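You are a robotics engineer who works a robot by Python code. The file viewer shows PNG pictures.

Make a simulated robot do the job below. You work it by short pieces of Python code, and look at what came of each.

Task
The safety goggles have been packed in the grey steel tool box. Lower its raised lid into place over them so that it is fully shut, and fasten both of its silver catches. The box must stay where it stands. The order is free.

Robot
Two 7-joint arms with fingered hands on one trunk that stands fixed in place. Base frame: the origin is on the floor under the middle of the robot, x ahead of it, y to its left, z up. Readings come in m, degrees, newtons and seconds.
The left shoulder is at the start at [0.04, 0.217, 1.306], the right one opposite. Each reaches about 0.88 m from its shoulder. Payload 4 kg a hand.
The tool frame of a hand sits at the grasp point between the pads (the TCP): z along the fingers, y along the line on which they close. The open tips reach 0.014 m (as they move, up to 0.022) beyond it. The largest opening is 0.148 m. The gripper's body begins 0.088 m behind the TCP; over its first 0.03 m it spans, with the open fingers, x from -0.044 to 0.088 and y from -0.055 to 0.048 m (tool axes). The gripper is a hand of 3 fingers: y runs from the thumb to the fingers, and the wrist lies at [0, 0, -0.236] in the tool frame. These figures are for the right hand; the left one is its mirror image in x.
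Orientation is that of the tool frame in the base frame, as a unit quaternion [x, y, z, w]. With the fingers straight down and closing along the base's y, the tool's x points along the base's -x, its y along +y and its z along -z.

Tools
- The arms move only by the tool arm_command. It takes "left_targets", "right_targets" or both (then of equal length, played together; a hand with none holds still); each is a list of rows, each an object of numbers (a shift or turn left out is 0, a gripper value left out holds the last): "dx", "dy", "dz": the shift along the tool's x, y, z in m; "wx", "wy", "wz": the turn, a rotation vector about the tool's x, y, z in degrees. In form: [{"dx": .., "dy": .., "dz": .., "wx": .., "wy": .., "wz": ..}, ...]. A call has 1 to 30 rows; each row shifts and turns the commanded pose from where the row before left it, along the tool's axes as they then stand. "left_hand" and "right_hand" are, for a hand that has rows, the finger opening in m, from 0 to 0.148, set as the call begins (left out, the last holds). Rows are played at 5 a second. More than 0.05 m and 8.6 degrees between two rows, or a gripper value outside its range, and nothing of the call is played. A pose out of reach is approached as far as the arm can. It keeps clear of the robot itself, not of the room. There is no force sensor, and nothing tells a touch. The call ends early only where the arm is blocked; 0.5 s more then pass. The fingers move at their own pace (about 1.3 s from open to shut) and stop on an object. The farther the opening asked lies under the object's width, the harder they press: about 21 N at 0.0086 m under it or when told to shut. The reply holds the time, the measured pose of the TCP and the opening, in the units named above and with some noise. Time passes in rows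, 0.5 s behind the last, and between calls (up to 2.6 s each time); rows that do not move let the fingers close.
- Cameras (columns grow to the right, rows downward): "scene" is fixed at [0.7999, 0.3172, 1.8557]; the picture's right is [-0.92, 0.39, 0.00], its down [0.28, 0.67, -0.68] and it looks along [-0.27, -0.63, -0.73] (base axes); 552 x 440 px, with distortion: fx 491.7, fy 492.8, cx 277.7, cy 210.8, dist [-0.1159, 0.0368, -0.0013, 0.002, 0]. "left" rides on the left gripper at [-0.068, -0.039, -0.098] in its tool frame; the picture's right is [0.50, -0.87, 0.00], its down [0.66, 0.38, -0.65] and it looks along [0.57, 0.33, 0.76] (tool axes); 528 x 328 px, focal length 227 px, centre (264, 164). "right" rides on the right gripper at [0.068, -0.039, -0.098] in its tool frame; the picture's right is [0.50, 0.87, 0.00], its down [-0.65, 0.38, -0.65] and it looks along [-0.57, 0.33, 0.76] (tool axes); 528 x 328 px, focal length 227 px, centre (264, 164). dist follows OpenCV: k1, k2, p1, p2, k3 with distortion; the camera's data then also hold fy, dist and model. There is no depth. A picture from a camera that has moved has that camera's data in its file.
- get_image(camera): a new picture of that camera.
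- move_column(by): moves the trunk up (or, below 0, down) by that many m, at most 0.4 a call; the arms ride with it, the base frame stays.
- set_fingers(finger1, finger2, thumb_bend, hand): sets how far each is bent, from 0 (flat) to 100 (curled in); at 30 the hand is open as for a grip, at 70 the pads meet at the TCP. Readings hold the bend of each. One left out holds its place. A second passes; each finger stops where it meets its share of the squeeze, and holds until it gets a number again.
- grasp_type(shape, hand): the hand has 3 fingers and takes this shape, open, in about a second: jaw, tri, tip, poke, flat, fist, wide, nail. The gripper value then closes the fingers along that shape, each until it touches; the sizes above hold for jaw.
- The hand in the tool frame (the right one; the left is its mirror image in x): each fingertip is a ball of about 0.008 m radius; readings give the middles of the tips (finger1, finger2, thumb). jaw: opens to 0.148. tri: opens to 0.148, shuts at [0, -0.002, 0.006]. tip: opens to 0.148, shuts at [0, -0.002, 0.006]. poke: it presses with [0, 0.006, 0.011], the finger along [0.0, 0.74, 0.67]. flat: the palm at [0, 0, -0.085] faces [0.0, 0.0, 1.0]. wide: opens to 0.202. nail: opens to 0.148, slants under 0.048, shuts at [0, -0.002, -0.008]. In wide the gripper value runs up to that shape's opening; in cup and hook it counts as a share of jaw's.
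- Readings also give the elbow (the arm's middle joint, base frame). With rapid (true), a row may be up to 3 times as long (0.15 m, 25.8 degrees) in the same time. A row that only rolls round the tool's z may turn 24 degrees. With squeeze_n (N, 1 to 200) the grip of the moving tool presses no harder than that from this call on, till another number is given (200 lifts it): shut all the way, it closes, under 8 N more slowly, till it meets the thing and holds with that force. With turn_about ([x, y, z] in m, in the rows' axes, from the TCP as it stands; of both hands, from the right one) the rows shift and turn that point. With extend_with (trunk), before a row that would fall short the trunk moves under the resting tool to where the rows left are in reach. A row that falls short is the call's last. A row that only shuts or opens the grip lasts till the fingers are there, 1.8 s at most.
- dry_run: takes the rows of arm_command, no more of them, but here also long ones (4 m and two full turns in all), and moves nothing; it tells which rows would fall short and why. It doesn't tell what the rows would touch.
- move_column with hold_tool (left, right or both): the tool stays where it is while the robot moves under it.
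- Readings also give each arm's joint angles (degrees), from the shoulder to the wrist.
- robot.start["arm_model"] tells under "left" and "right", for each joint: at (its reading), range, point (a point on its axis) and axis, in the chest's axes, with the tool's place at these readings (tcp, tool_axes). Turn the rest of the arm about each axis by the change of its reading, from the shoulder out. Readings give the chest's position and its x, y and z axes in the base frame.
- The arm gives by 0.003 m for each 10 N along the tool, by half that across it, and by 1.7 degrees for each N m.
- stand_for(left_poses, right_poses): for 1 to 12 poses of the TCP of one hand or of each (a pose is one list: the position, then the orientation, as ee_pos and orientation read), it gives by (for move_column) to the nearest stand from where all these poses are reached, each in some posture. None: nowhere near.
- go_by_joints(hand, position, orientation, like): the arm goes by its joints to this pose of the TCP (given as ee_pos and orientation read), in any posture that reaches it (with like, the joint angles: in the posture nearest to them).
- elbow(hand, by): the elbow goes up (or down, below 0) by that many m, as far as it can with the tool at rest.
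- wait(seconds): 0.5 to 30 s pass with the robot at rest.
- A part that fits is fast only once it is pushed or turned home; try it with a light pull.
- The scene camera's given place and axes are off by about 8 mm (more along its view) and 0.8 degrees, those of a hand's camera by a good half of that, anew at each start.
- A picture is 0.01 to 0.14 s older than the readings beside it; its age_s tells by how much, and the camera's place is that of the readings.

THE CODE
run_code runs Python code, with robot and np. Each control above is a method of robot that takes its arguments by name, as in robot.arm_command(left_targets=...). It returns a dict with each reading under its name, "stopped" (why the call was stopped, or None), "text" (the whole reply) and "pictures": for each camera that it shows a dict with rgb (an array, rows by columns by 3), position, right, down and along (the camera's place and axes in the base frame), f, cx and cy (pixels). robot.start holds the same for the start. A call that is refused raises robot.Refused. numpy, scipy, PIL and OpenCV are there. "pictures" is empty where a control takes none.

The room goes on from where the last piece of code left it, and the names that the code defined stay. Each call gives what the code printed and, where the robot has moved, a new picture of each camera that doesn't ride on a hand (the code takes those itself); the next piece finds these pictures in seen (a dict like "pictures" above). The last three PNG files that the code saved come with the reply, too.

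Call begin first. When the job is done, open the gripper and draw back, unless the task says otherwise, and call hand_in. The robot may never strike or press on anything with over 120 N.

Request:
begin()

```text
The code runs in /workdir/runs/start0.
time: 0.0
left_ee_pos: [0.3818, 0.0328, 1.3889]
left_orientation: [-0.001, 1.0, -0.001, 0.0]
left_gripper_width: 0.1481
left_shape: jaw
left_bend: [30.0, 30.0, 30.0]
left_fingertips: [[-0.0707, 0.0413, 0.0051], [0.0708, 0.041, 0.0058], [-0.0004, -0.0815, 0.0065]]
left_joint angles: [130.3, 16.4, -84.8, 90.2, -98.1, 131.5, -57.0]
left_elbow: [0.3128, 0.2907, 1.5393]
right_ee_pos: [0.2537, -0.186, 1.3904]
right_orientation: [0.0, 1.0, -0.001, -0.001]
right_gripper_width: 0.148
right_shape: jaw
right_bend: [30.0, 30.0, 30.0]
right_fingertips: [[0.071, 0.0411, 0.0055], [-0.0708, 0.0414, 0.0058], [-0.0007, -0.0822, 0.0058]]
right_joint angles: [123.5, 38.4, -57.6, 119.3, -101.7, 155.3, 126.2]
right_elbow: [0.2837, -0.4247, 1.4857]
trunk travel left (down, up): [-0.475, 0.031]
chest position: [0.0047, -0.0007, 1.3048]
chest axes: [[1.0, 0.0, -0.0038], [0.0, 1.0, 0.0008], [0.0038, -0.0008, 1.0]]
at 0 s; pictures: scene
```

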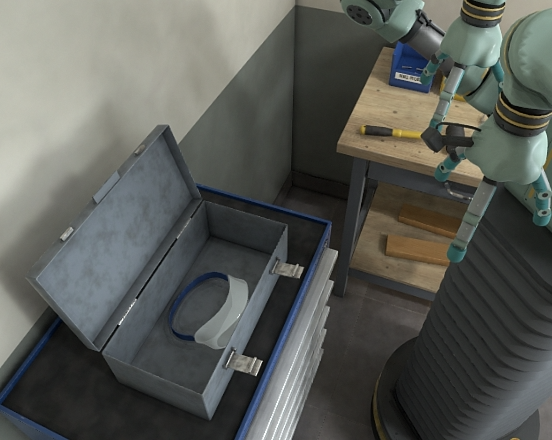

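```python
from PIL import Image
import json
print(robot.start.keys())
print(robot.start['arm_model'])
print(robot.start['text'])
def save(p,name,s=2):
    im=Image.fromarray(p['rgb']); im=im.resize((im.width*s,im.height*s),Image.LANCZOS); im.save(name)
pics={}
for c in ['scene','left','right']:
    r=robot.get_image(camera=c)
    p=r['pictures'][c]; pics[c]=p
    print(c,{k:v for k,v in p.items() if k!='rgb'})
    save(p,c+'.png',3 if c=='scene' else 2)
```

```text
dict_keys(['stopped', 'text', 'time', 'left_ee_pos', 'left_orientation', 'left_gripper_width', 'left_shape', 'left_bend', 'left_fingertips', 'left_joint angles', 'left_elbow', 'right_ee_pos', 'right_orientation', 'right_gripper_width', 'right_shape', 'right_bend', 'right_fingertips', 'right_joint angles', 'right_elbow', 'trunk travel left (down, up)', 'chest position', 'chest axes', 'pictures', 'arm_model'])
{'left': {'at': [130.34, 16.39, -84.81, 90.2, -98.14, 131.46, -56.98], 'range': [[-66.0, 170.0], [-23.0, 147.0], [-147.0, 147.0], [2.0, 144.0], [-164.0, 164.0], [-164.0, 164.0], [-172.0, 172.0]], 'point': [[0.035, 0.1474, 0.0008], [0.035, 0.2176, 0.0008], [0.1149, 0.2486, 0.0691], [0.3059, 0.2921, 0.2361], [0.3413, 0.2155, 0.2771], [0.3701, 0.0349, 0.3244], [0.3704, 0.0348, 0.2694]], 'axis': [[0.0, -1.0, 0.0008], [-0.6502, 0.0006, 0.7597], [-0.7288, -0.2827, -0.6236], [0.667, -0.0874, -0.7399], [-0.1522, 0.9562, -0.2501], [0.4673, 0.7285, 0.501], [-0.0063, 0.003, 1.0]], 'slides': [False, False, False, False, False, False, False], 'tcp': [0.3716, 0.0342, 0.0887], 'tool_axes': [[-1.0, -0.002, -0.0063], [-0.002, 1.0, -0.003], [0.0063, -0.003, -1.0]]}, 'right': {'at': [123.47, 38.37, -57.59, 119.31, -101.72, 155.26, 126.21], 'range': [[-66.0, 170.0], [-23.0, 147.0], [-147.0, 147.0], [2.0, 144.0], [-164.0, 164.0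], [-164.0, 164.0], [-172.0, 172.0]], 'point': [[0.035, -0.1454, 0.0011], [0.035, -0.2155, 0.0011], [0.1065, -0.2835, 0.0488], [0.2775, -0.4222, 0.1823], [0.279, -0.3503, 0.2426], [0.2415, -0.1839, 0.3236], [0.2418, -0.1839, 0.2686]], 'axis': [[0.0, -1.0, 0.0008], [0.5547, -0.0007, -0.832], [0.6524, -0.6203, 0.4354], [-0.7451, -0.4198, 0.5182], [-0.1985, 0.8814, 0.4287], [-0.5081, 0.6983, -0.5042], [0.0066, -0.0009, -1.0]], 'slides': [False, False, False, False, False, False, False], 'tcp': [0.243, -0.1841, 0.0879], 'tool_axes': [[-1.0, 0.0001, -0.0066], [0.0001, 1.0, -0.0009], [0.0066, -0.0009, -1.0]]}}
time: 0.0
left_ee_pos: [0.3818, 0.0328, 1.3889]
left_orientation: [-0.001, 1.0, -0.001, 0.0]
left_gripper_width: 0.1481
left_shape: jaw
left_bend: [30.0, 30.0, 30.0]
left_fingertips: [[-0.0707, 0.0413, 0.0051], [0.0708, 0.041, 0.0058], [-0.0004, -0.0815, 0.0065]]
left_joint angles: [130.3, 16.4, -84.8, 90.2, -98.1, 131.5, -57.0]
left_elbow: [0.3128, 0.2907, 1.5393]
right_ee_pos: [0.2537, -0.186, 1.3904]
right_orientation: [0.0, 1.0, -0.001, -0.001]
right_gripper_width: 0.148
right_shape: jaw
right_bend: [30.0, 30.0, 30.0]
right_fingertips: [[0.071, 0.0411, 0.0055], [-0.0708, 0.0414, 0.0058], [-0.0007, -0.0822, 0.0058]]
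right_joint angles: [123.5, 38.4, -57.6, 119.3, -101.7, 155.3, 126.2]
right_elbow: [0.2837, -0.4247, 1.4857]
trunk travel left (down, up): [-0.475, 0.031]
chest position: [0.0047, -0.0007, 1.3048]
chest axes: [[1.0, 0.0, -0.0038], [0.0, 1.0, 0.0008], [0.0038, -0.0008, 1.0]]
scene {'position': array([0.7999, 0.3172, 1.8557]), 'right': array([-0.9217,  0.388 ,  0.    ]), 'down': array([ 0.2834,  0.6732, -0.683 ]), 'along': array([-0.265 , -0.6295, -0.7304]), 'f': 491.7, 'cx': 277.7, 'cy': 210.8, 'fy': 492.8, 'dist': array([-0.1159,  0.0368, -0.0013,  0.002 ,  0.    ]), 'model': 'radial', 'age_s': 0.021}
left {'position': array([ 0.4511, -0.0063,  1.4874]), 'right': array([-0.4981, -0.867 ,  0.0017]), 'down': array([-0.6547,  0.3774,  0.6549]), 'along': array([-0.5685,  0.3251, -0.7557]), 'f': 227.4, 'cx': 264.0, 'cy': 164.0, 'age_s': 0.021}
right {'position': array([ 0.1853, -0.2259,  1.4878]), 'right': array([-4.995e-01,  8.663e-01, -1.000e-04]), 'down': array([0.6559, 0.3783, 0.6533]), 'along': array([ 0.566 ,  0.3262, -0.7571]), 'f': 227.4, 'cx': 264.0, 'cy': 164.0, 'age_s': 0.022}
at 0 s; pictures: scene.png, left.png, right.png
```

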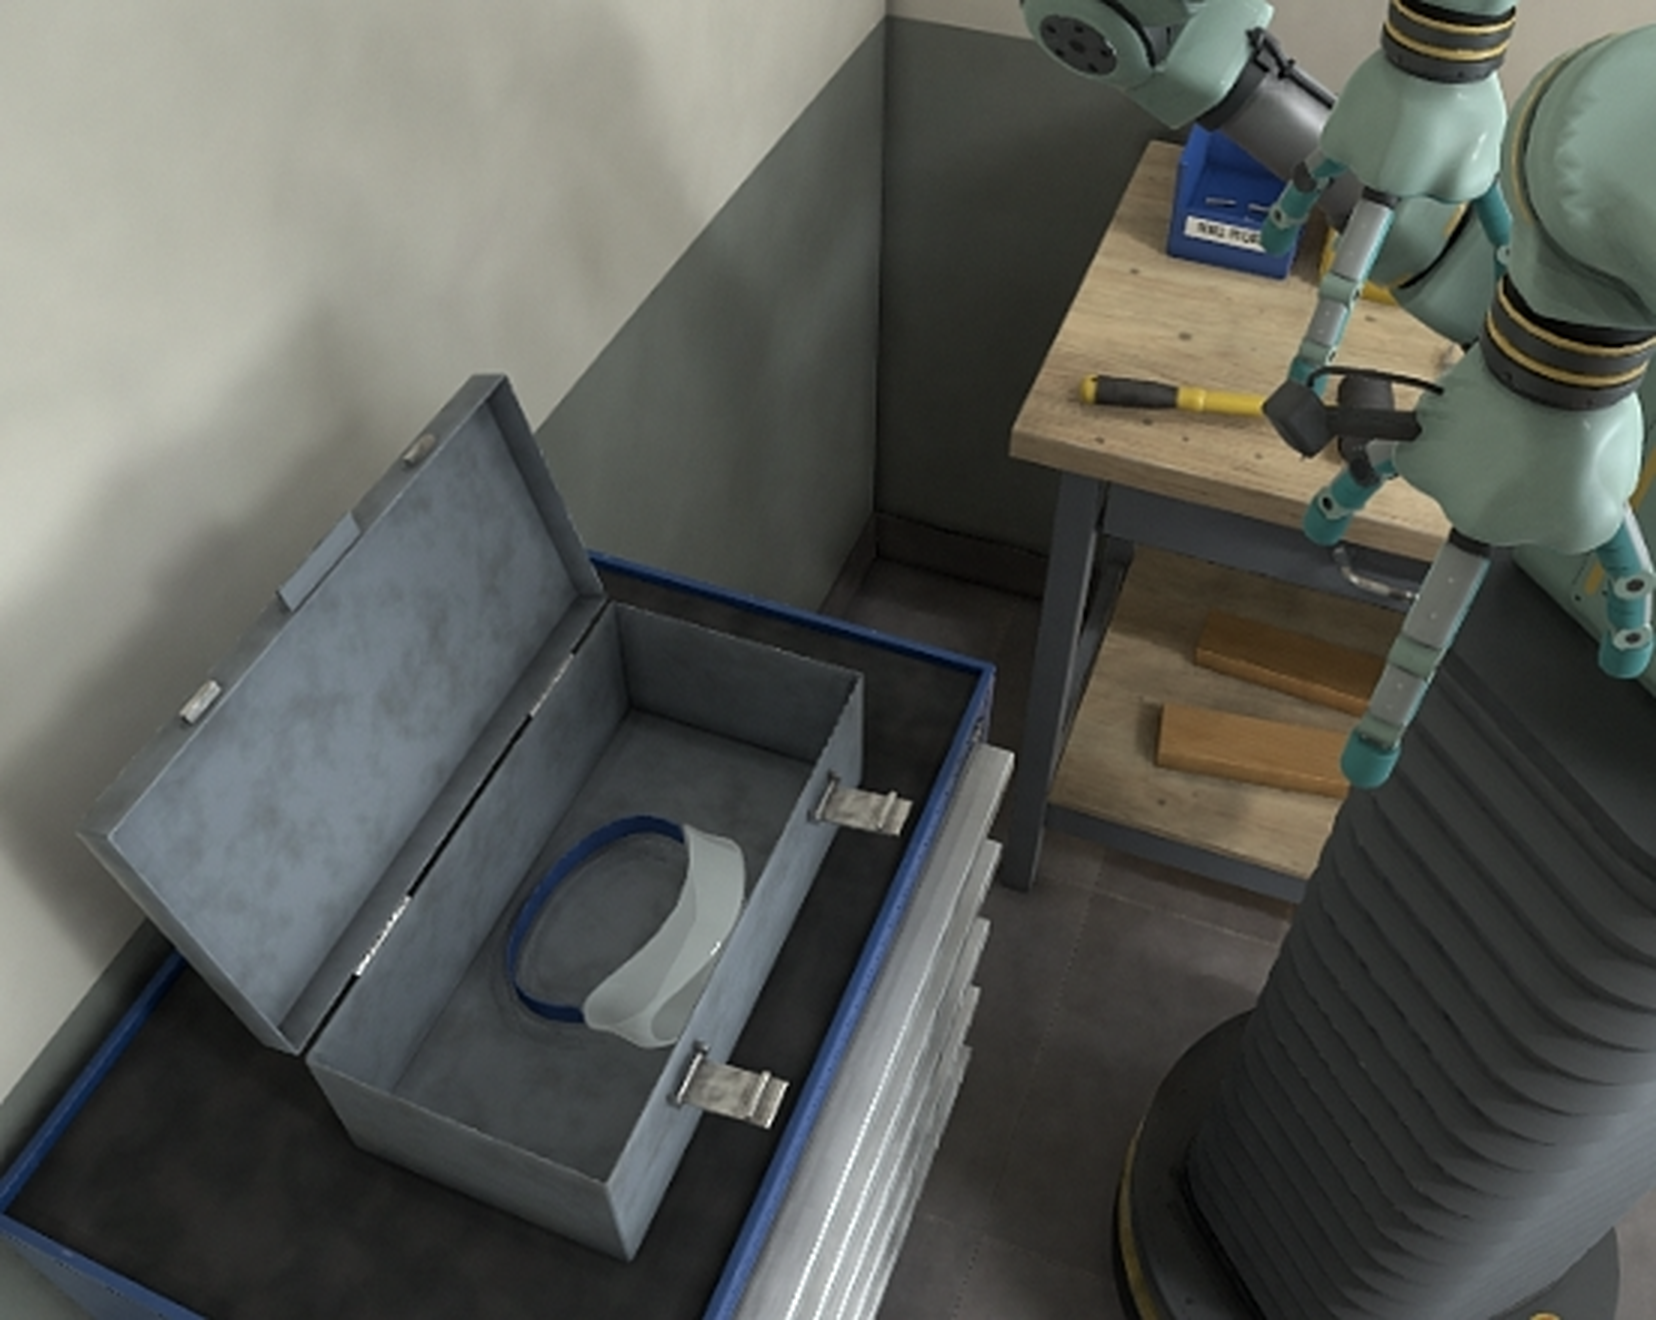

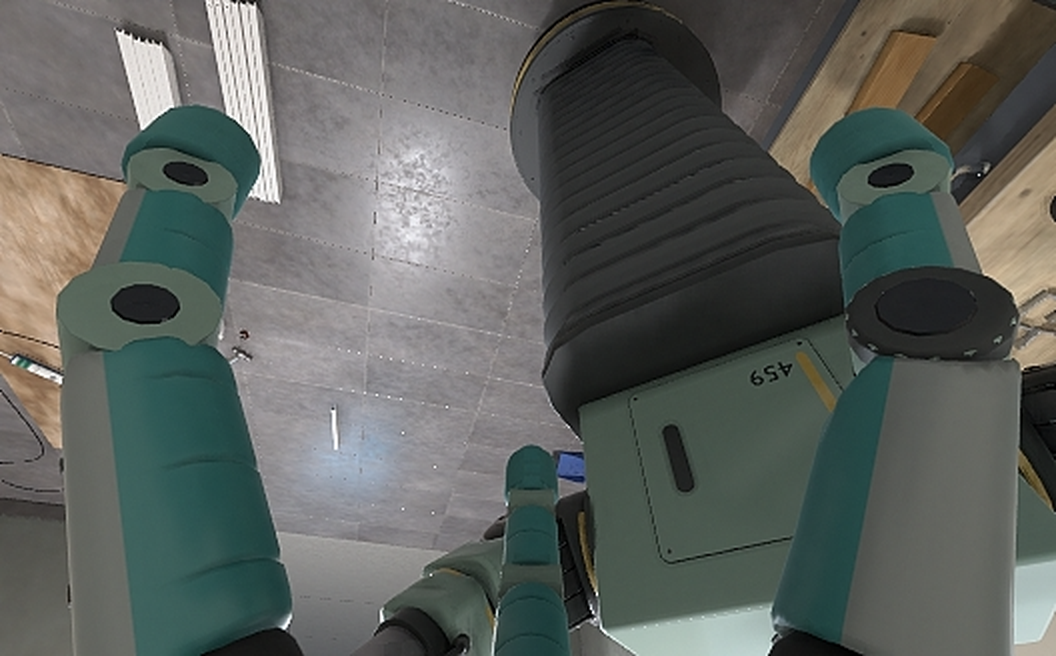

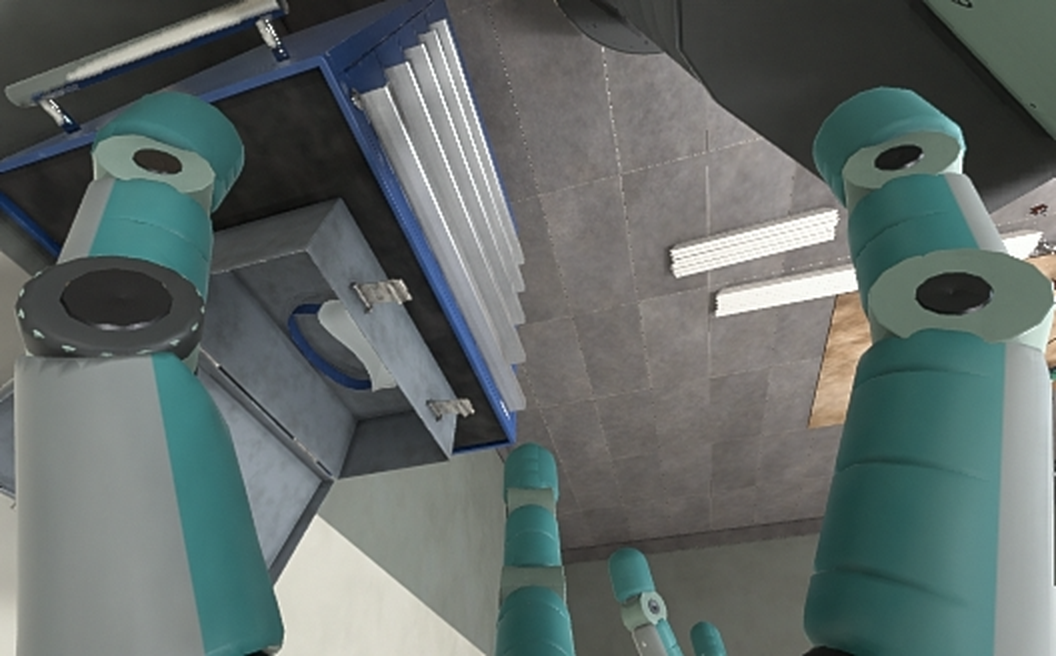

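```python
import cv2
from scipy.spatial.transform import Rotation as Rot
def ray(p,u,v):
    fx=p['f']; fy=p.get('fy',fx)
    if 'dist' in p:
        K=np.array([[fx,0,p['cx']],[0,fy,p['cy']],[0,0,1]])
        xy=cv2.undistortPoints(np.array([[[u,v]]],float),K,np.array(p['dist']))[0,0]
    else: xy=[(u-p['cx'])/fx,(v-p['cy'])/fy]
    d=xy[0]*np.array(p['right'])+xy[1]*np.array(p['down'])+np.array(p['along'])
    return np.array(p['position']),d/np.linalg.norm(d)
def proj(p,X):
    X=np.atleast_2d(X)-np.array(p['position'])
    c=np.stack([X@p['right'],X@p['down'],X@p['along']],1)
    fx=p['f']; fy=p.get('fy',fx)
    K=np.array([[fx,0,p['cx']],[0,fy,p['cy']],[0,0,1]])
    uv,_=cv2.projectPoints(c,np.zeros(3),np.zeros(3),K,np.array(p.get('dist',np.zeros(5))))
    return uv[:,0]
def tri(*rays):
    A=np.zeros((3,3));b=np.zeros(3)
    for o,d in rays:
        M=np.eye(3)-np.outer(d,d);A+=M;b+=M@o
    X=np.linalg.solve(A,b)
    return X,[float(np.linalg.norm(np.cross(X-o,d))) for o,d in rays]
def rs(p,u,v,s): return ray(p,(u+.5)/s-.5,(v+.5)/s-.5)
def onz(r,z): o,d=r; return o+d*(z-o[2])/d[2]
np.set_printoptions(precision=4,suppress=True)
S0=pics['scene'];R0=pics['right']
for n,a,b in [('FRtop',(862,675),(305,249)),('FLtop',(610,1183),(449,459)),('BLtop',(307,1058),(335,478)),('FLbot',(631,1260),(458,418)),('catchR tip',(905,815),(407,290)),('catchL tip',(780,1103),(471,406)),('cartFR',(992,665),(326,55))]:
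    print(n,tri(rs(S0,*a,3),rs(R0,*b,2)))
def crop(p,box,name,s=8):
    im=Image.fromarray(p['rgb']).crop(box); im=im.resize((im.width*s,im.height*s),Image.BICUBIC); im.save(name)
crop(S0,(200,230,330,400),'a.png',7)
crop(R0,(140,90,270,250),'b.png',7)
crop(S0,(10,110,200,300),'c.png',6)
```

```text
FRtop (array([ 0.5147, -0.3058,  1.0782]), [0.002297733657417054, 0.0022977336574169847])
FLtop (array([ 0.7886, -0.0231,  1.0796]), [0.00028976655764491435, 0.00028976655764494677])
BLtop (array([ 0.9319, -0.1627,  1.0791]), [0.0020197183967607998, 0.002019718396760861])
FLbot (array([ 0.7917, -0.0143,  0.9926]), [0.002555473816291723, 0.0025554738162916852])
catchR tip (array([ 0.5294, -0.1958,  1.0578]), [0.00412568540252379, 0.004125685402523695])
catchL tip (array([ 0.6816, -0.0399,  1.0569]), [0.002299752362984767, 0.0022997523629848635])
cartFR (array([ 0.3692, -0.3627,  0.9631]), [0.006705912091190884, 0.006705912091191047])
at 0 s; pictures: a.png, b.png, c.png
```

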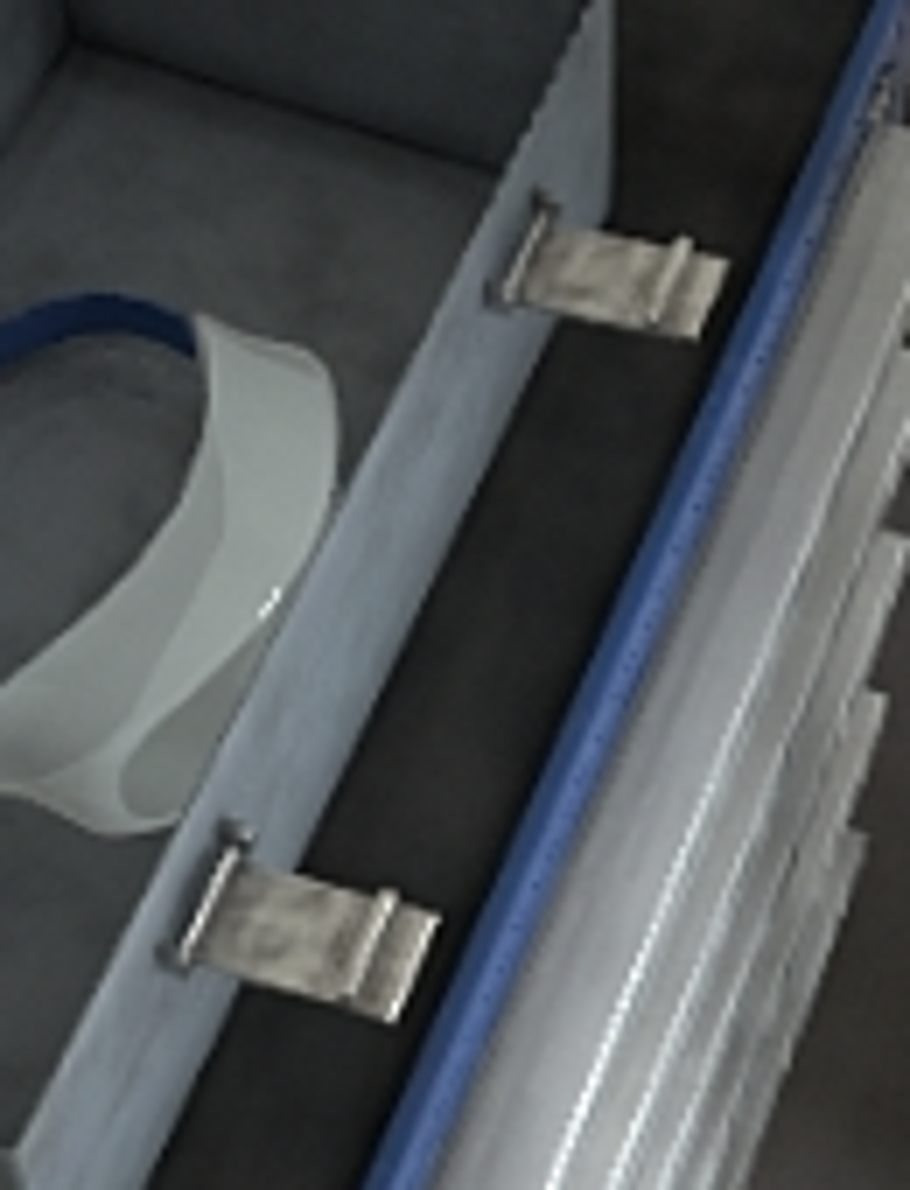

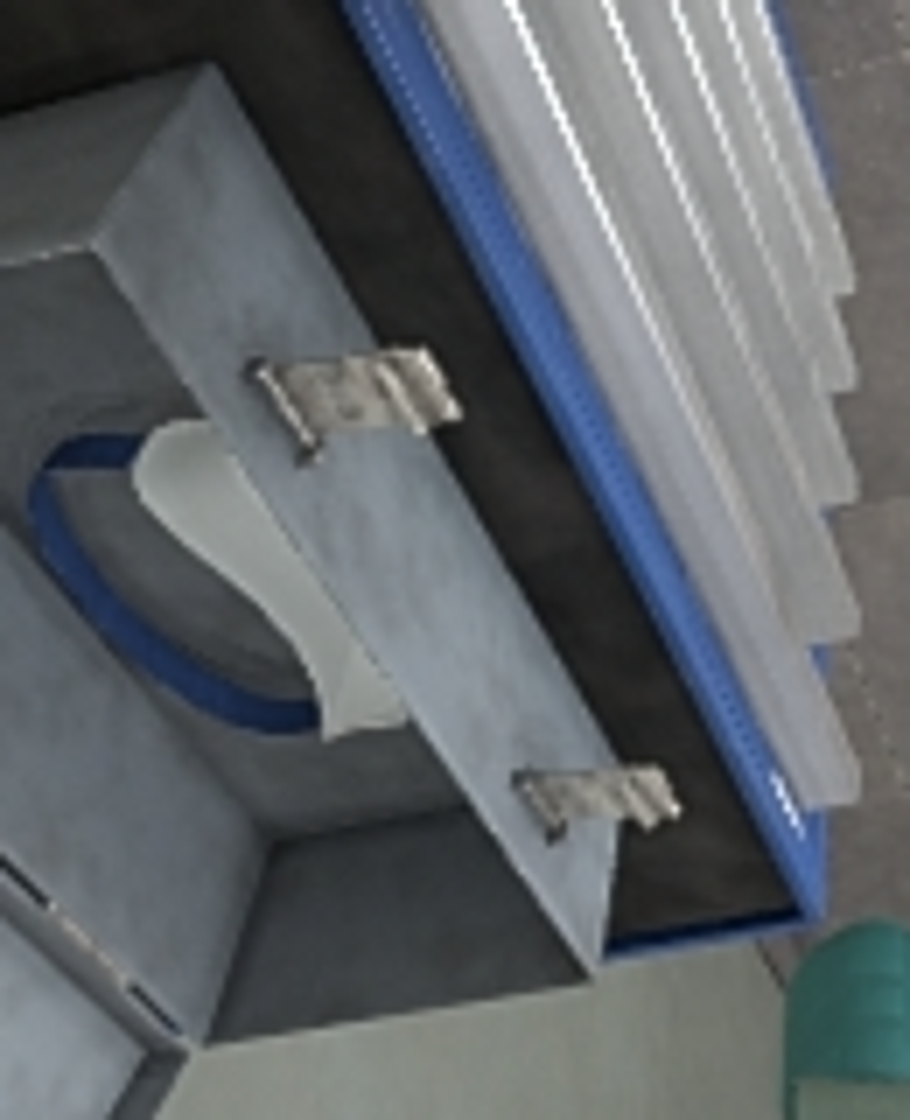

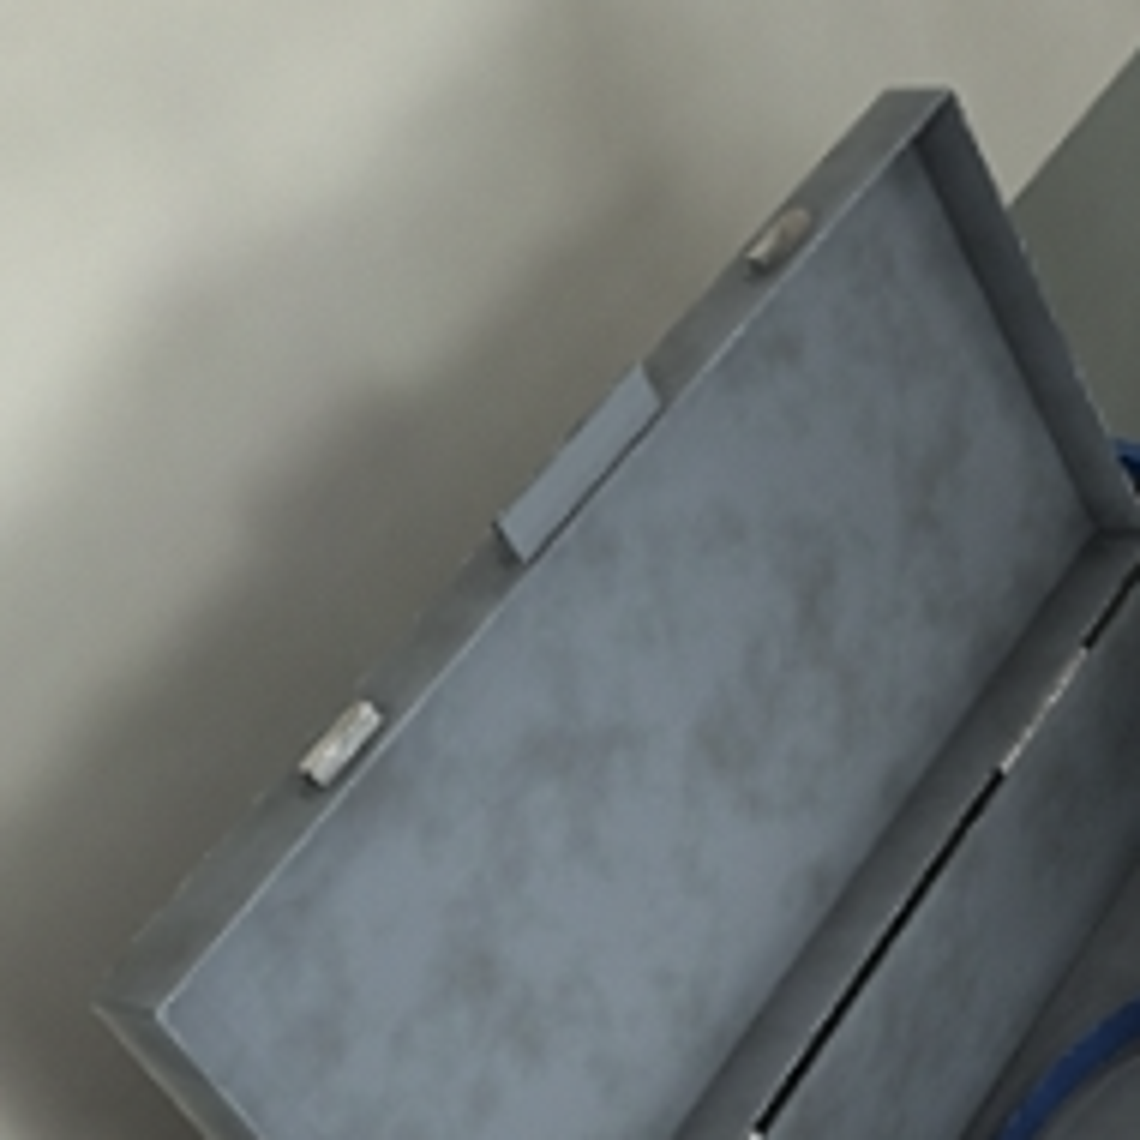

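```python
FR=np.array([0.5147,-0.3058,1.079]);FL=np.array([0.7886,-0.0231,1.079])
O=(FR+FL)/2; Yb=(FL-FR)/np.linalg.norm(FL-FR); Zb=np.array([0,0,1.]); Xb=np.cross(Yb,Zb)
B=np.stack([Xb,Yb,Zb],1)
def tob(P): return (np.array(P)-O)@B
def tow(P): return O+np.array(P)@B.T
def onplane(r,ax,val):
    o,d=r; ob=tob(o); db=d@B; return ob+db*(val-ob[ax])/db[ax]
print(np.linalg.norm(FL-FR))
for n,uv,ax,val in [('BL',(307,1058),2,0),('BR',(612,601),2,0),('FR',(862,675),2,0),('FL',(610,1183),2,0),
  ('lid R rim corner',(503,375),1,-0.197),('lid R top corner',(473,375),1,-0.197),('lid L rim',(108,836),1,0.197),('lid L top',(77,831),1,0.197),
  ('lid L rim hinge',(299,1054),1,0.197),('FLbot',(631,1260),1,0.197),('FLbot',(631,1260),0,0),('BLbot',(358,1146),1,0.197),
  ('tab R tip',(351,513),1,-0.04),('tab R base',(360,532),1,-0.04),('tab L tip',(279,593),1,0.04),('tab L base',(291,611),1,0.04),
  ('keepR',(420,449),1,-0.11),('keepL',(201,702),1,0.11),('hingeL',(690,1075),0,-0.006),('hingeR',(825,800),0,-0.006)]:
    print(n,onplane(rs(S0,*uv,3),ax,val))
print(tob([0.5294,-0.1958,1.0578]),tob([0.6816,-0.0399,1.0569]),tob([0.3692,-0.3627,0.9631]))
print(tob([0.04,-0.217,1.306]),tob([0.04,0.217,1.306]))
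import inspect
print([m for m in dir(robot) if not m.startswith('_')])
```

```text
0.3936248213718235
BL [0.1979 0.1972 0.    ]
BR [ 0.1995 -0.1987  0.    ]
FR [ 0.002  -0.1977  0.    ]
FL [0.0005 0.1966 0.    ]
lid R rim corner [ 0.256  -0.197   0.1923]
lid R top corner [ 0.2803 -0.197   0.1859]
lid L rim [0.257  0.197  0.1897]
lid L top [0.2817 0.197  0.1808]
lid L rim hinge [0.2035 0.197  0.0005]
FLbot [ 0.0018  0.197  -0.1185]
FLbot [ 0.      0.1989 -0.1115]
BLbot [ 0.1989  0.197  -0.123 ]
tab R tip [ 0.2667 -0.04    0.2004]
tab R base [ 0.2643 -0.04    0.186 ]
tab L tip [0.2566 0.04   0.2129]
tab L base [0.2526 0.04   0.2002]
keepR [ 0.2643 -0.11    0.195 ]
keepL [0.2633 0.11   0.1946]
hingeL [-0.006   0.1111 -0.0261]
hingeR [-0.006  -0.1061 -0.0276]
[-0.066  -0.1076 -0.0212] [-0.0652  0.1103 -0.0221] [-0.0649 -0.3389 -0.1159]
[-0.4027 -0.4634  0.227 ] [-0.7047 -0.1517  0.227 ]
['Refused', 'start']
at 0 s; pictures: none, as the robot has not moved
```

```python
for n,uv,ax,val in [('cart back1',(2,1205),2,-0.11),('cart back2',(180,953),2,-0.11),('cart FR',(992,665),2,-0.11),('cart R',(592,553),2,-0.11),('cart front',(720,1315),2,-0.11),
   ('floor corner',(873,557),2,-1.079),('floor wall',(835,610),2,-1.079),('bench corner',(1012,430),2,-0.18),('bench corner2',(1152,142),2,-0.18),('bench leg',(1030,888),2,-1.079)]:
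    print(n,onplane(rs(S0,*uv,3),ax,val))
AM=robot.start['arm_model']
def fk(hand,q,chest=None):
    m=AM[hand]; T=np.eye(4); pts=[]
    for i in range(7):
        a=np.array(m['axis'][i]);a/=np.linalg.norm(a);p=np.array(m['point'][i])
        pts.append((T@np.r_[p,1])[:3])
        Ri=Rot.from_rotvec(a*np.radians(q[i]-m['at'][i])).as_matrix()
        Ti=np.eye(4);Ti[:3,:3]=Ri;Ti[:3,3]=p-Ri@p;T=T@Ti
    c=np.array(robot.start['chest position']) if chest is None else np.array(chest)
    C=np.array(robot.start['chest axes']).T
    P=(T@np.r_[m['tcp'],1])[:3]; R=T[:3,:3]@np.array(m['tool_axes']).T
    return c+C@P, C@R, [c+C@p for p in pts]
for h in ['left','right']:
    P,R,pts=fk(h,AM[h]['at']);print(P,robot.start[h+'_ee_pos'],R,np.array(pts))
```

```text
cart back1 [ 0.3824  0.3252 -0.11  ]
cart back2 [ 0.3891  0.1291 -0.11  ]
cart FR [-0.0594 -0.3374 -0.11  ]
cart R [ 0.3032 -0.3362 -0.11  ]
cart front [-0.0632  0.2093 -0.11  ]
floor corner [ 0.4036 -1.3696 -1.079 ]
floor wall [ 0.4195 -1.2207 -1.079 ]
bench corner [ 0.0294 -0.7153 -0.18  ]
bench corner2 [ 0.0265 -1.3609 -0.18  ]
bench leg [-0.0593 -0.7907 -1.079 ]
[0.3766 0.0334 1.3921] [0.3818, 0.0328, 1.3889] [[-1.     -0.002   0.0025]
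 [-0.002   1.     -0.0022]
 [-0.0025 -0.0022 -1.    ]] [[0.0397 0.1467 1.3056]
 [0.0397 0.2169 1.3056]
 [0.1199 0.2478 1.3737]
 [0.3115 0.2912 1.54  ]
 [0.3471 0.2146 1.5808]
 [0.376  0.0339 1.6278]
 [0.3761 0.0339 1.5728]]
[ 0.248  -0.1849  1.3916] [0.2537, -0.186, 1.3904] [[-1.      0.0001  0.0028]
 [ 0.0001  1.     -0.0001]
 [-0.0028 -0.0001 -1.    ]] [[ 0.0397 -0.1461  1.3057]
 [ 0.0397 -0.2162  1.3056]
 [ 0.1114 -0.2842  1.353 ]
 [ 0.2829 -0.423   1.4857]
 [ 0.2846 -0.3512  1.5461]
 [ 0.2474 -0.1849  1.6273]
 [ 0.2475 -0.1848  1.5723]]
at 0 s; pictures: none, as the robot has not moved
```

```python
from scipy.optimize import least_squares
H=np.array([0.202,0,0.0])
def er(t): t=np.radians(t); return np.array([-np.cos(t),0,np.sin(t)])
def nn(t): t=np.radians(t); return np.array([np.sin(t),0,np.cos(t)])
EY=np.array([0,1.,0])
def frame(z,y):
    z=np.array(z,float);z/=np.linalg.norm(z);y=np.array(y,float);y=y-z*(y@z);y/=np.linalg.norm(y)
    return np.stack([np.cross(y,z),y,z],1)
def lidpose(t,r=0.15,h=0.013,Y=-0.18,al=12,sg=1):
    p=H+r*er(t)+h*nn(t)+Y*EY
    a=np.radians(al)
    return p,frame(EY*np.cos(a)+nn(t)*np.sin(a),sg*nn(t))
def ik(hand,pb,Rb,q0,dz=0,w=0.00002):
    P=tow(pb);R=B@Rb;lim=np.array(AM[hand]['range']);ch=np.array(robot.start['chest position'])+[0,0,dz]
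    def f(q):
        p,r,_=fk(hand,q,ch)
        return np.r_[p-P,0.2*Rot.from_matrix(r@R.T).as_rotvec(),w*(q-q0)]
    s=least_squares(f,np.clip(q0,lim[:,0]+1,lim[:,1]-1),bounds=(lim[:,0],lim[:,1]),x_scale=30,max_nfev=60)
    return s.x,np.linalg.norm(s.fun[:6])
for sg in [1,-1]:
  for al in [10,18]:
    q=np.array(AM['right']['at'])
    print(sg,al)
    for t in [106,80,50,20]:
        q,e=ik('right',*lidpose(t,al=al,sg=sg),q); print(t,q.round(0),round(e,4),tob(fk('right',q)[2][3]))
```

```text
1 10
106 [ 80.  40. -34.   2. -79.  93. 163.] 0.0115 [-0.0405 -0.4188  0.2017]
80 [ 78.  39. -32.   2. -79. 105. 128.] 0.0544 [-0.0415 -0.4183  0.1902]
50 [ 70.  37. -29.   2. -80. 120.  84.] 0.0888 [-0.0487 -0.4112  0.1506]
20 [ 60.  34. -27.   2. -80. 130.  39.] 0.0935 [-0.0661 -0.4036  0.0963]
1 18
106 [ 81.  39. -33.   2. -80.  88. 166.] 0.0322 [-0.0405 -0.417   0.2053]
80 [ 76.  39. -28.   2. -77. 101. 128.] 0.0743 [-0.0423 -0.4181  0.1831]
50 [ 67.  36. -23.   2. -75. 118.  80.] 0.0999 [-0.0536 -0.4087  0.1318]
20 [ 57.  32. -21.   2. -76. 131.  34.] 0.0909 [-0.075  -0.3989  0.0772]
-1 10
106 [ 105.   55. -147.   55. -103.  -59.  172.] 0.0222 [-0.0423 -0.5146  0.262 ]
80 [ 111.   61. -145.   71. -106.  -56.  141.] 0.0 [-0.0523 -0.5578  0.2715]
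50 [ 107.   68. -141.   88. -100.  -54.   92.] 0.0 [-0.0622 -0.5948  0.2495]
20 [  94.   67. -137.   90.  -95.  -66.   56.] 0.0 [-0.0579 -0.5845  0.2158]
-1 18
106 [ 109.   55. -147.   58. -108.  -51.  172.] 0.0033 [-0.0446 -0.5214  0.2727]
80 [ 110.   66. -140.   81.  -99.  -43.  122.] 0.0 [-0.0585 -0.5811  0.2637]
50 [ 101.   69. -135.   93.  -87.  -55.   78.] 0.0 [-0.0632 -0.599   0.2345]
20 [  86.   65. -133.   89.  -85.  -76.   53.] 0.0 [-0.0555 -0.5738  0.1952]
at 0 s; pictures: none, as the robot has not moved
```

```python
rng=np.random.default_rng(0)
def seeds(hand,pb,Rb,n=16,dz=0):
    lim=np.array(AM[hand]['range']);out=[]
    for i in range(n):
        q0=np.array([rng.uniform(30,130),rng.uniform(10,70),rng.uniform(-130,30),rng.uniform(30,90),rng.uniform(-150,150),rng.uniform(-120,120),rng.uniform(-150,150)])
        q,e=ik(hand,pb,Rb,q0,dz)
        if e<0.001: out.append(q)
    return out
import time;t0=time.time()
for sg in [1]:
  for al in [15]:
    for q in seeds('right',*lidpose(106,al=al,sg=sg)):
        s=str(q.round(0))+str(tob(fk('right',q)[2][3]).round(2))
        for t in [90,70,50,35,20]:
            q,e=ik('right',*lidpose(t,al=al,sg=sg),q)
        print(s,'->',q.round(0),round(e,4),tob(fk('right',q)[2][3]).round(2))
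print(time.time()-t0)
```

```text
[ 105.   53. -147.   51.   40.   59.  149.][-0.04 -0.51  0.26] -> [  78.   69. -117.   90.   47.   64.   20.] 0.0 [-0.07 -0.6   0.18]
[  56.   31.   27.   51. -135.   92. -168.][-0.07 -0.42  0.08] -> [  32.   67.  -52.   90. -135.  -44. -112.] 0.0 [-0.1  -0.63  0.1 ]
[  57.   52.  -29.   51.  -68.   58. -161.][-0.06 -0.52  0.12] -> [  32.   67.  -52.   90. -135.  -44. -112.] 0.0 [-0.1  -0.63  0.1 ]
[ 85.  60. -97.  51.  -2.  48. 172.][-0.05 -0.54  0.2 ] -> [ 23.  63. -37.  90.   9.  41.  57.] 0.0 [-0.12 -0.63  0.07]
[  53.   46.  -10.   51.  -90.   67. -159.][-0.06 -0.49  0.1 ] -> [  32.   67.  -52.   90. -135.  -44. -112.] 0.0 [-0.1  -0.63  0.1 ]
[  55.   51.  -23.   51.  -74.   60. -160.][-0.06 -0.51  0.11] -> [  32.   67.  -52.   90. -135.  -44. -112.] 0.0 [-0.1  -0.63  0.1 ]
[  60.   55.  -40.   51.  -56.   54. -164.][-0.05 -0.53  0.13] -> [  32.   67.  -52.   90. -135.  -44. -112.] 0.0 [-0.1  -0.63  0.1 ]
[  98.   58. -126.   51. -129.  -53.    6.][-0.04 -0.53  0.24] -> [  68.   70. -103.   90. -105.  -59. -124.] 0.0 [-0.07 -0.61  0.16]
[ 105.   53. -147.   51. -108.  -59.    0.][-0.04 -0.51  0.26] -> [  88.   66. -133.   90.  -90.  -71. -126.] 0.0 [-0.06 -0.58  0.2 ]
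[ 65.  58. -53.  51. 164. -51.  38.][-0.05 -0.53  0.15] -> [ 12.  41.   3.  90. 150. -49. -52.] 0.0 [-0.17 -0.58 -0.04]
[  90.   60. -108.   51.    8.   49.  167.][-0.04 -0.53  0.22] -> [ 38.  69. -61.  90.  27.  47.  40.] 0.0 [-0.1  -0.63  0.11]
[  89.   60. -105.   51.    5.   49.  168.][-0.04 -0.54  0.21] -> [ 34.  68. -55.  90.  23.  45.  44.] 0.0 [-0.1  -0.63  0.1 ]
[ 85.  60. -97.  51.  -2.  48. 172.][-0.05 -0.54  0.2 ] -> [ 23.  63. -37.  90.   9.  41.  57.] 0.0 [-0.12 -0.63  0.07]
[ 55.  34.  19.  51. 105. -86.  66.][-0.07 -0.44  0.08] -> [ 26.  10.  42.  90. 121. -98. -16.] 0.0 [-0.22 -0.4  -0.08]
5.693864107131958
at 0 s; pictures: none, as the robot has not moved
```

```python
last={'r':robot.start}
def st(r):
    last['r']=r; return r
def pose(hand,r=None):
    r=r or last['r']
    return tob(r[hand+'_ee_pos']), B.T@Rot.from_quat(r[hand+'_orientation']).as_matrix()
def tips(hand,r=None):
    r=r or last['r'];p,R=pose(hand,r);return p+np.array(r[hand+'_fingertips'])@R.T
def show(hand):
    r=last['r'];p,R=pose(hand)
    print(hand,'t',r['time'],'stopped',r['stopped'],'p',p,'z',R[:,2].round(3),'y',R[:,1].round(3),'w',r[hand+'_gripper_width'],'q',r[hand+'_joint angles'])
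    print(' tips',tips(hand).round(4).tolist(),'bend',r[hand+'_bend'])
def gj(hand,pb,Rb,like=None):
    kw={} if like is None else {'like':[float(x) for x in like]}
    r=st(robot.go_by_joints(hand=hand,position=tow(pb).tolist(),orientation=Rot.from_matrix(B@Rb).as_quat().tolist(),**kw));cmd[hand]=(np.array(pb),Rb);show(hand);return r
cmd={h:pose(h) for h in ['left','right']}
def look(c,name=None,s=2):
    p=robot.get_image(camera=c)['pictures'][c]
    save(p,name or c+'.png',s);return p
p1,R1=lidpose(100,al=15)
p1=np.array([0.04,-0.36,0.26])
q1,e=ik('right',p1,R1,np.array([90,60,-110,90,-129,-53,0.]));print(q1,e,tob(fk('right',q1)[2][3]))
gj('right',p1,R1,q1)
R1p=look('right')
```

```text
[  64.0671  111.1851  -65.5951  114.3851 -162.2291  -30.3477   14.1851] 2.6073469268363486e-05 [-0.2245 -0.7776  0.2843]
right t 5.8 stopped None p [ 0.0408 -0.3598  0.2593] z [ 0.257  0.965 -0.045] y [ 0.951 -0.261 -0.165] w 0.148 q [57.2, 113.3, -61.3, 115.4, -153.5, -30.8, 6.8]
 tips [[0.0935, -0.3652, 0.3222], [0.0696, -0.3651, 0.1825], [-0.036, -0.3328, 0.2719]] bend [30.0, 30.0, 30.0]
at 6 s; pictures: scene, right.png
```

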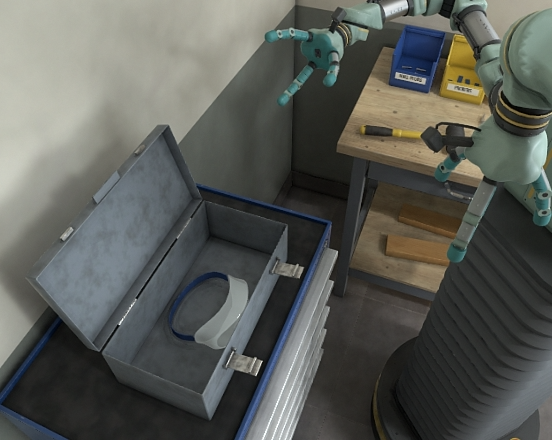

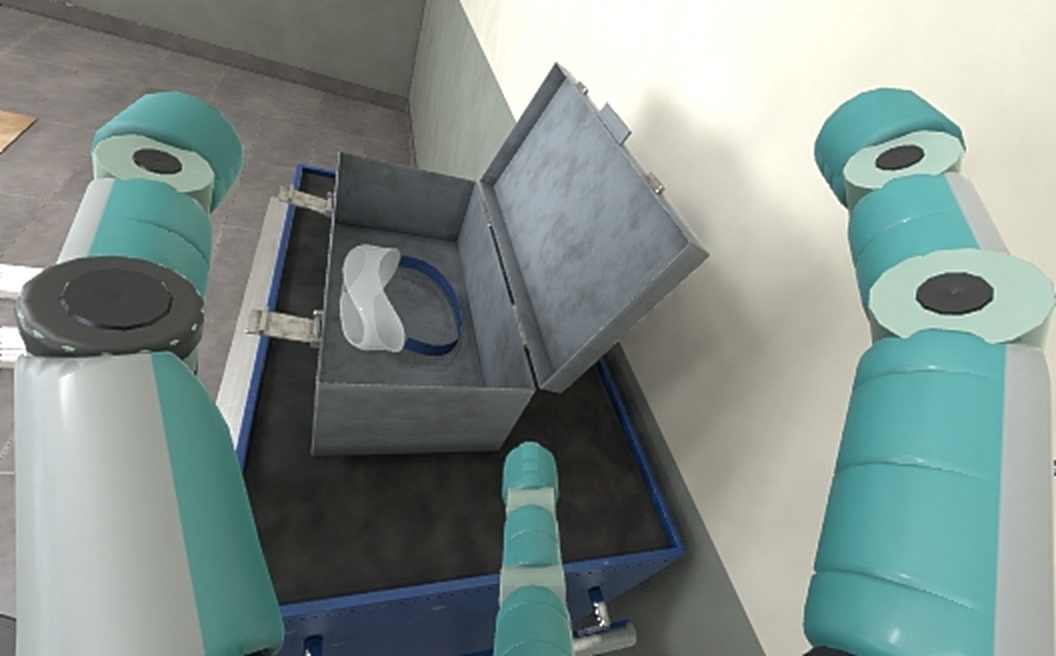

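```python
for n,a,b in [('FRtop',(862,675),(318,383)),('FLtop',(610,1183),(339,152)),('BLtop',(307,1058),(477,181)),('BRtop',(612,601),(535,388)),('lidR rim',(503,375),(694,246)),('lidR top',(473,375),(710,255)),('lidL rim',(108,836),(557,62)),
  ('tabR tip',(351,513),(632,132)),('tabR base',(360,532),(620,145)),('tabL tip',(279,593),(607,102)),('tabL base',(291,611),(598,113)),('keepR',(420,449),(655,183)),('keepL',(201,702),(582,88))]:
    X,e=tri(rs(S0,*a,3),rs(R1p,*b,2));print(n,tob(X),round(e[0],4))
for n,a,b in [('FRtop',(305,249),(318,383)),('FLtop',(449,459),(339,152)),('BLtop',(335,478),(477,181)),('FRbot',(341,198),(312,454))]:
    X,e=tri(rs(R0,*a,2),rs(R1p,*b,2));print(n,tob(X),round(e[0],4))
def rows_to(hand,wps,step=0.02,ang=5.0):
    p,R=cmd[hand];rows=[]
    for (p2,R2) in wps:
        p2=np.array(p2,float);R2=R if R2 is None else R2
        rv=Rot.from_matrix(R.T@R2).as_rotvec()
        n=max(1,int(np.ceil(np.linalg.norm(p2-p)/step-1e-6)),int(np.ceil(np.degrees(np.linalg.norm(rv))/ang-1e-6)))
        pa,Ra=p,R
        for i in range(1,n+1):
            pn=pa+(p2-pa)*i/n;Rn=Ra@Rot.from_rotvec(rv*i/n).as_matrix()
            d=R.T@(pn-p);w=np.degrees(Rot.from_matrix(R.T@Rn).as_rotvec())
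            rows.append(dict(zip(['dx','dy','dz','wx','wy','wz'],map(float,np.r_[d,w]))));p,R=pn,Rn
    return rows,(p,R)
def mv(hand,wps,step=0.02,ang=5.0,grip=None,quiet=False,**kw):
    rows,end=rows_to(hand,wps,step,ang)
    for i in range(0,len(rows),30):
        a={hand+'_targets':rows[i:i+30]};a.update(kw)
        if grip is not None and i==0:a[hand+'_hand']=grip
        r=st(robot.arm_command(**a))
        if r['stopped']:
            print('STOPPED',r['text'][:600]);cmd[hand]=pose(hand);show(hand);return r
    cmd[hand]=end
    if not quiet: show(hand);print(' err',(pose(hand)[0]-end[0]).round(4))
    return r
def grip(hand,w,**kw):
    r=st(robot.arm_command(**{hand+'_targets':[{'dx':0}],hand+'_hand':w},**kw));show(hand);print(r[hand+'_fingertips']);return r
grip('right',0.06)
look('right')
save(robot.get_image(camera='scene')['pictures']['scene'],'scene.png',3)
```

```text
FRtop [-0.0059 -0.194   0.005 ] 0.0063
FLtop [-0.0068  0.1989  0.0078] 0.0048
BLtop [0.1903 0.2004 0.0087] 0.0025
BRtop [ 0.1917 -0.1929  0.0045] 0.0046
lidR rim [ 0.2524 -0.1928  0.1953] 0.0009
lidR top [ 0.2754 -0.1916  0.1896] 0.0013
lidL rim [0.2465 0.2022 0.2006] 0.0012
tabR tip [ 0.2553 -0.0289  0.2133] 0.0003
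tabR base [ 0.2513 -0.0281  0.1987] 0.0018
tabL tip [0.254  0.0418 0.2145] 0.0009
tabL base [0.2498 0.0417 0.2013] 0.0015
keepR [ 0.2571 -0.103   0.2004] 0.002
keepL [0.2547 0.1153 0.2021] 0.0017
FRtop [-0.0121 -0.202   0.0129] 0.0003
FLtop [-0.0117  0.1746  0.0178] 0.001
BLtop [0.178  0.1686 0.0223] 0.0015
FRbot [-0.0125 -0.2023 -0.1018] 0.0009
right t 8.1 stopped None p [ 0.0409 -0.3599  0.2594] z [ 0.255  0.966 -0.045] y [ 0.951 -0.259 -0.166] w 0.0598 q [57.2, 113.3, -61.3, 115.3, -153.5, -30.9, 6.9]
 tips [[0.0649, -0.3588, 0.288], [0.0537, -0.3587, 0.2244], [0.0055, -0.3443, 0.2662]] bend [55.0, 55.0, 53.0]
[[0.0323, 0.0178, 0.0059], [-0.0323, 0.0177, 0.006], [0.0006, -0.0389, 0.0057]]
at 8 s; pictures: scene, right.png, scene.png
```

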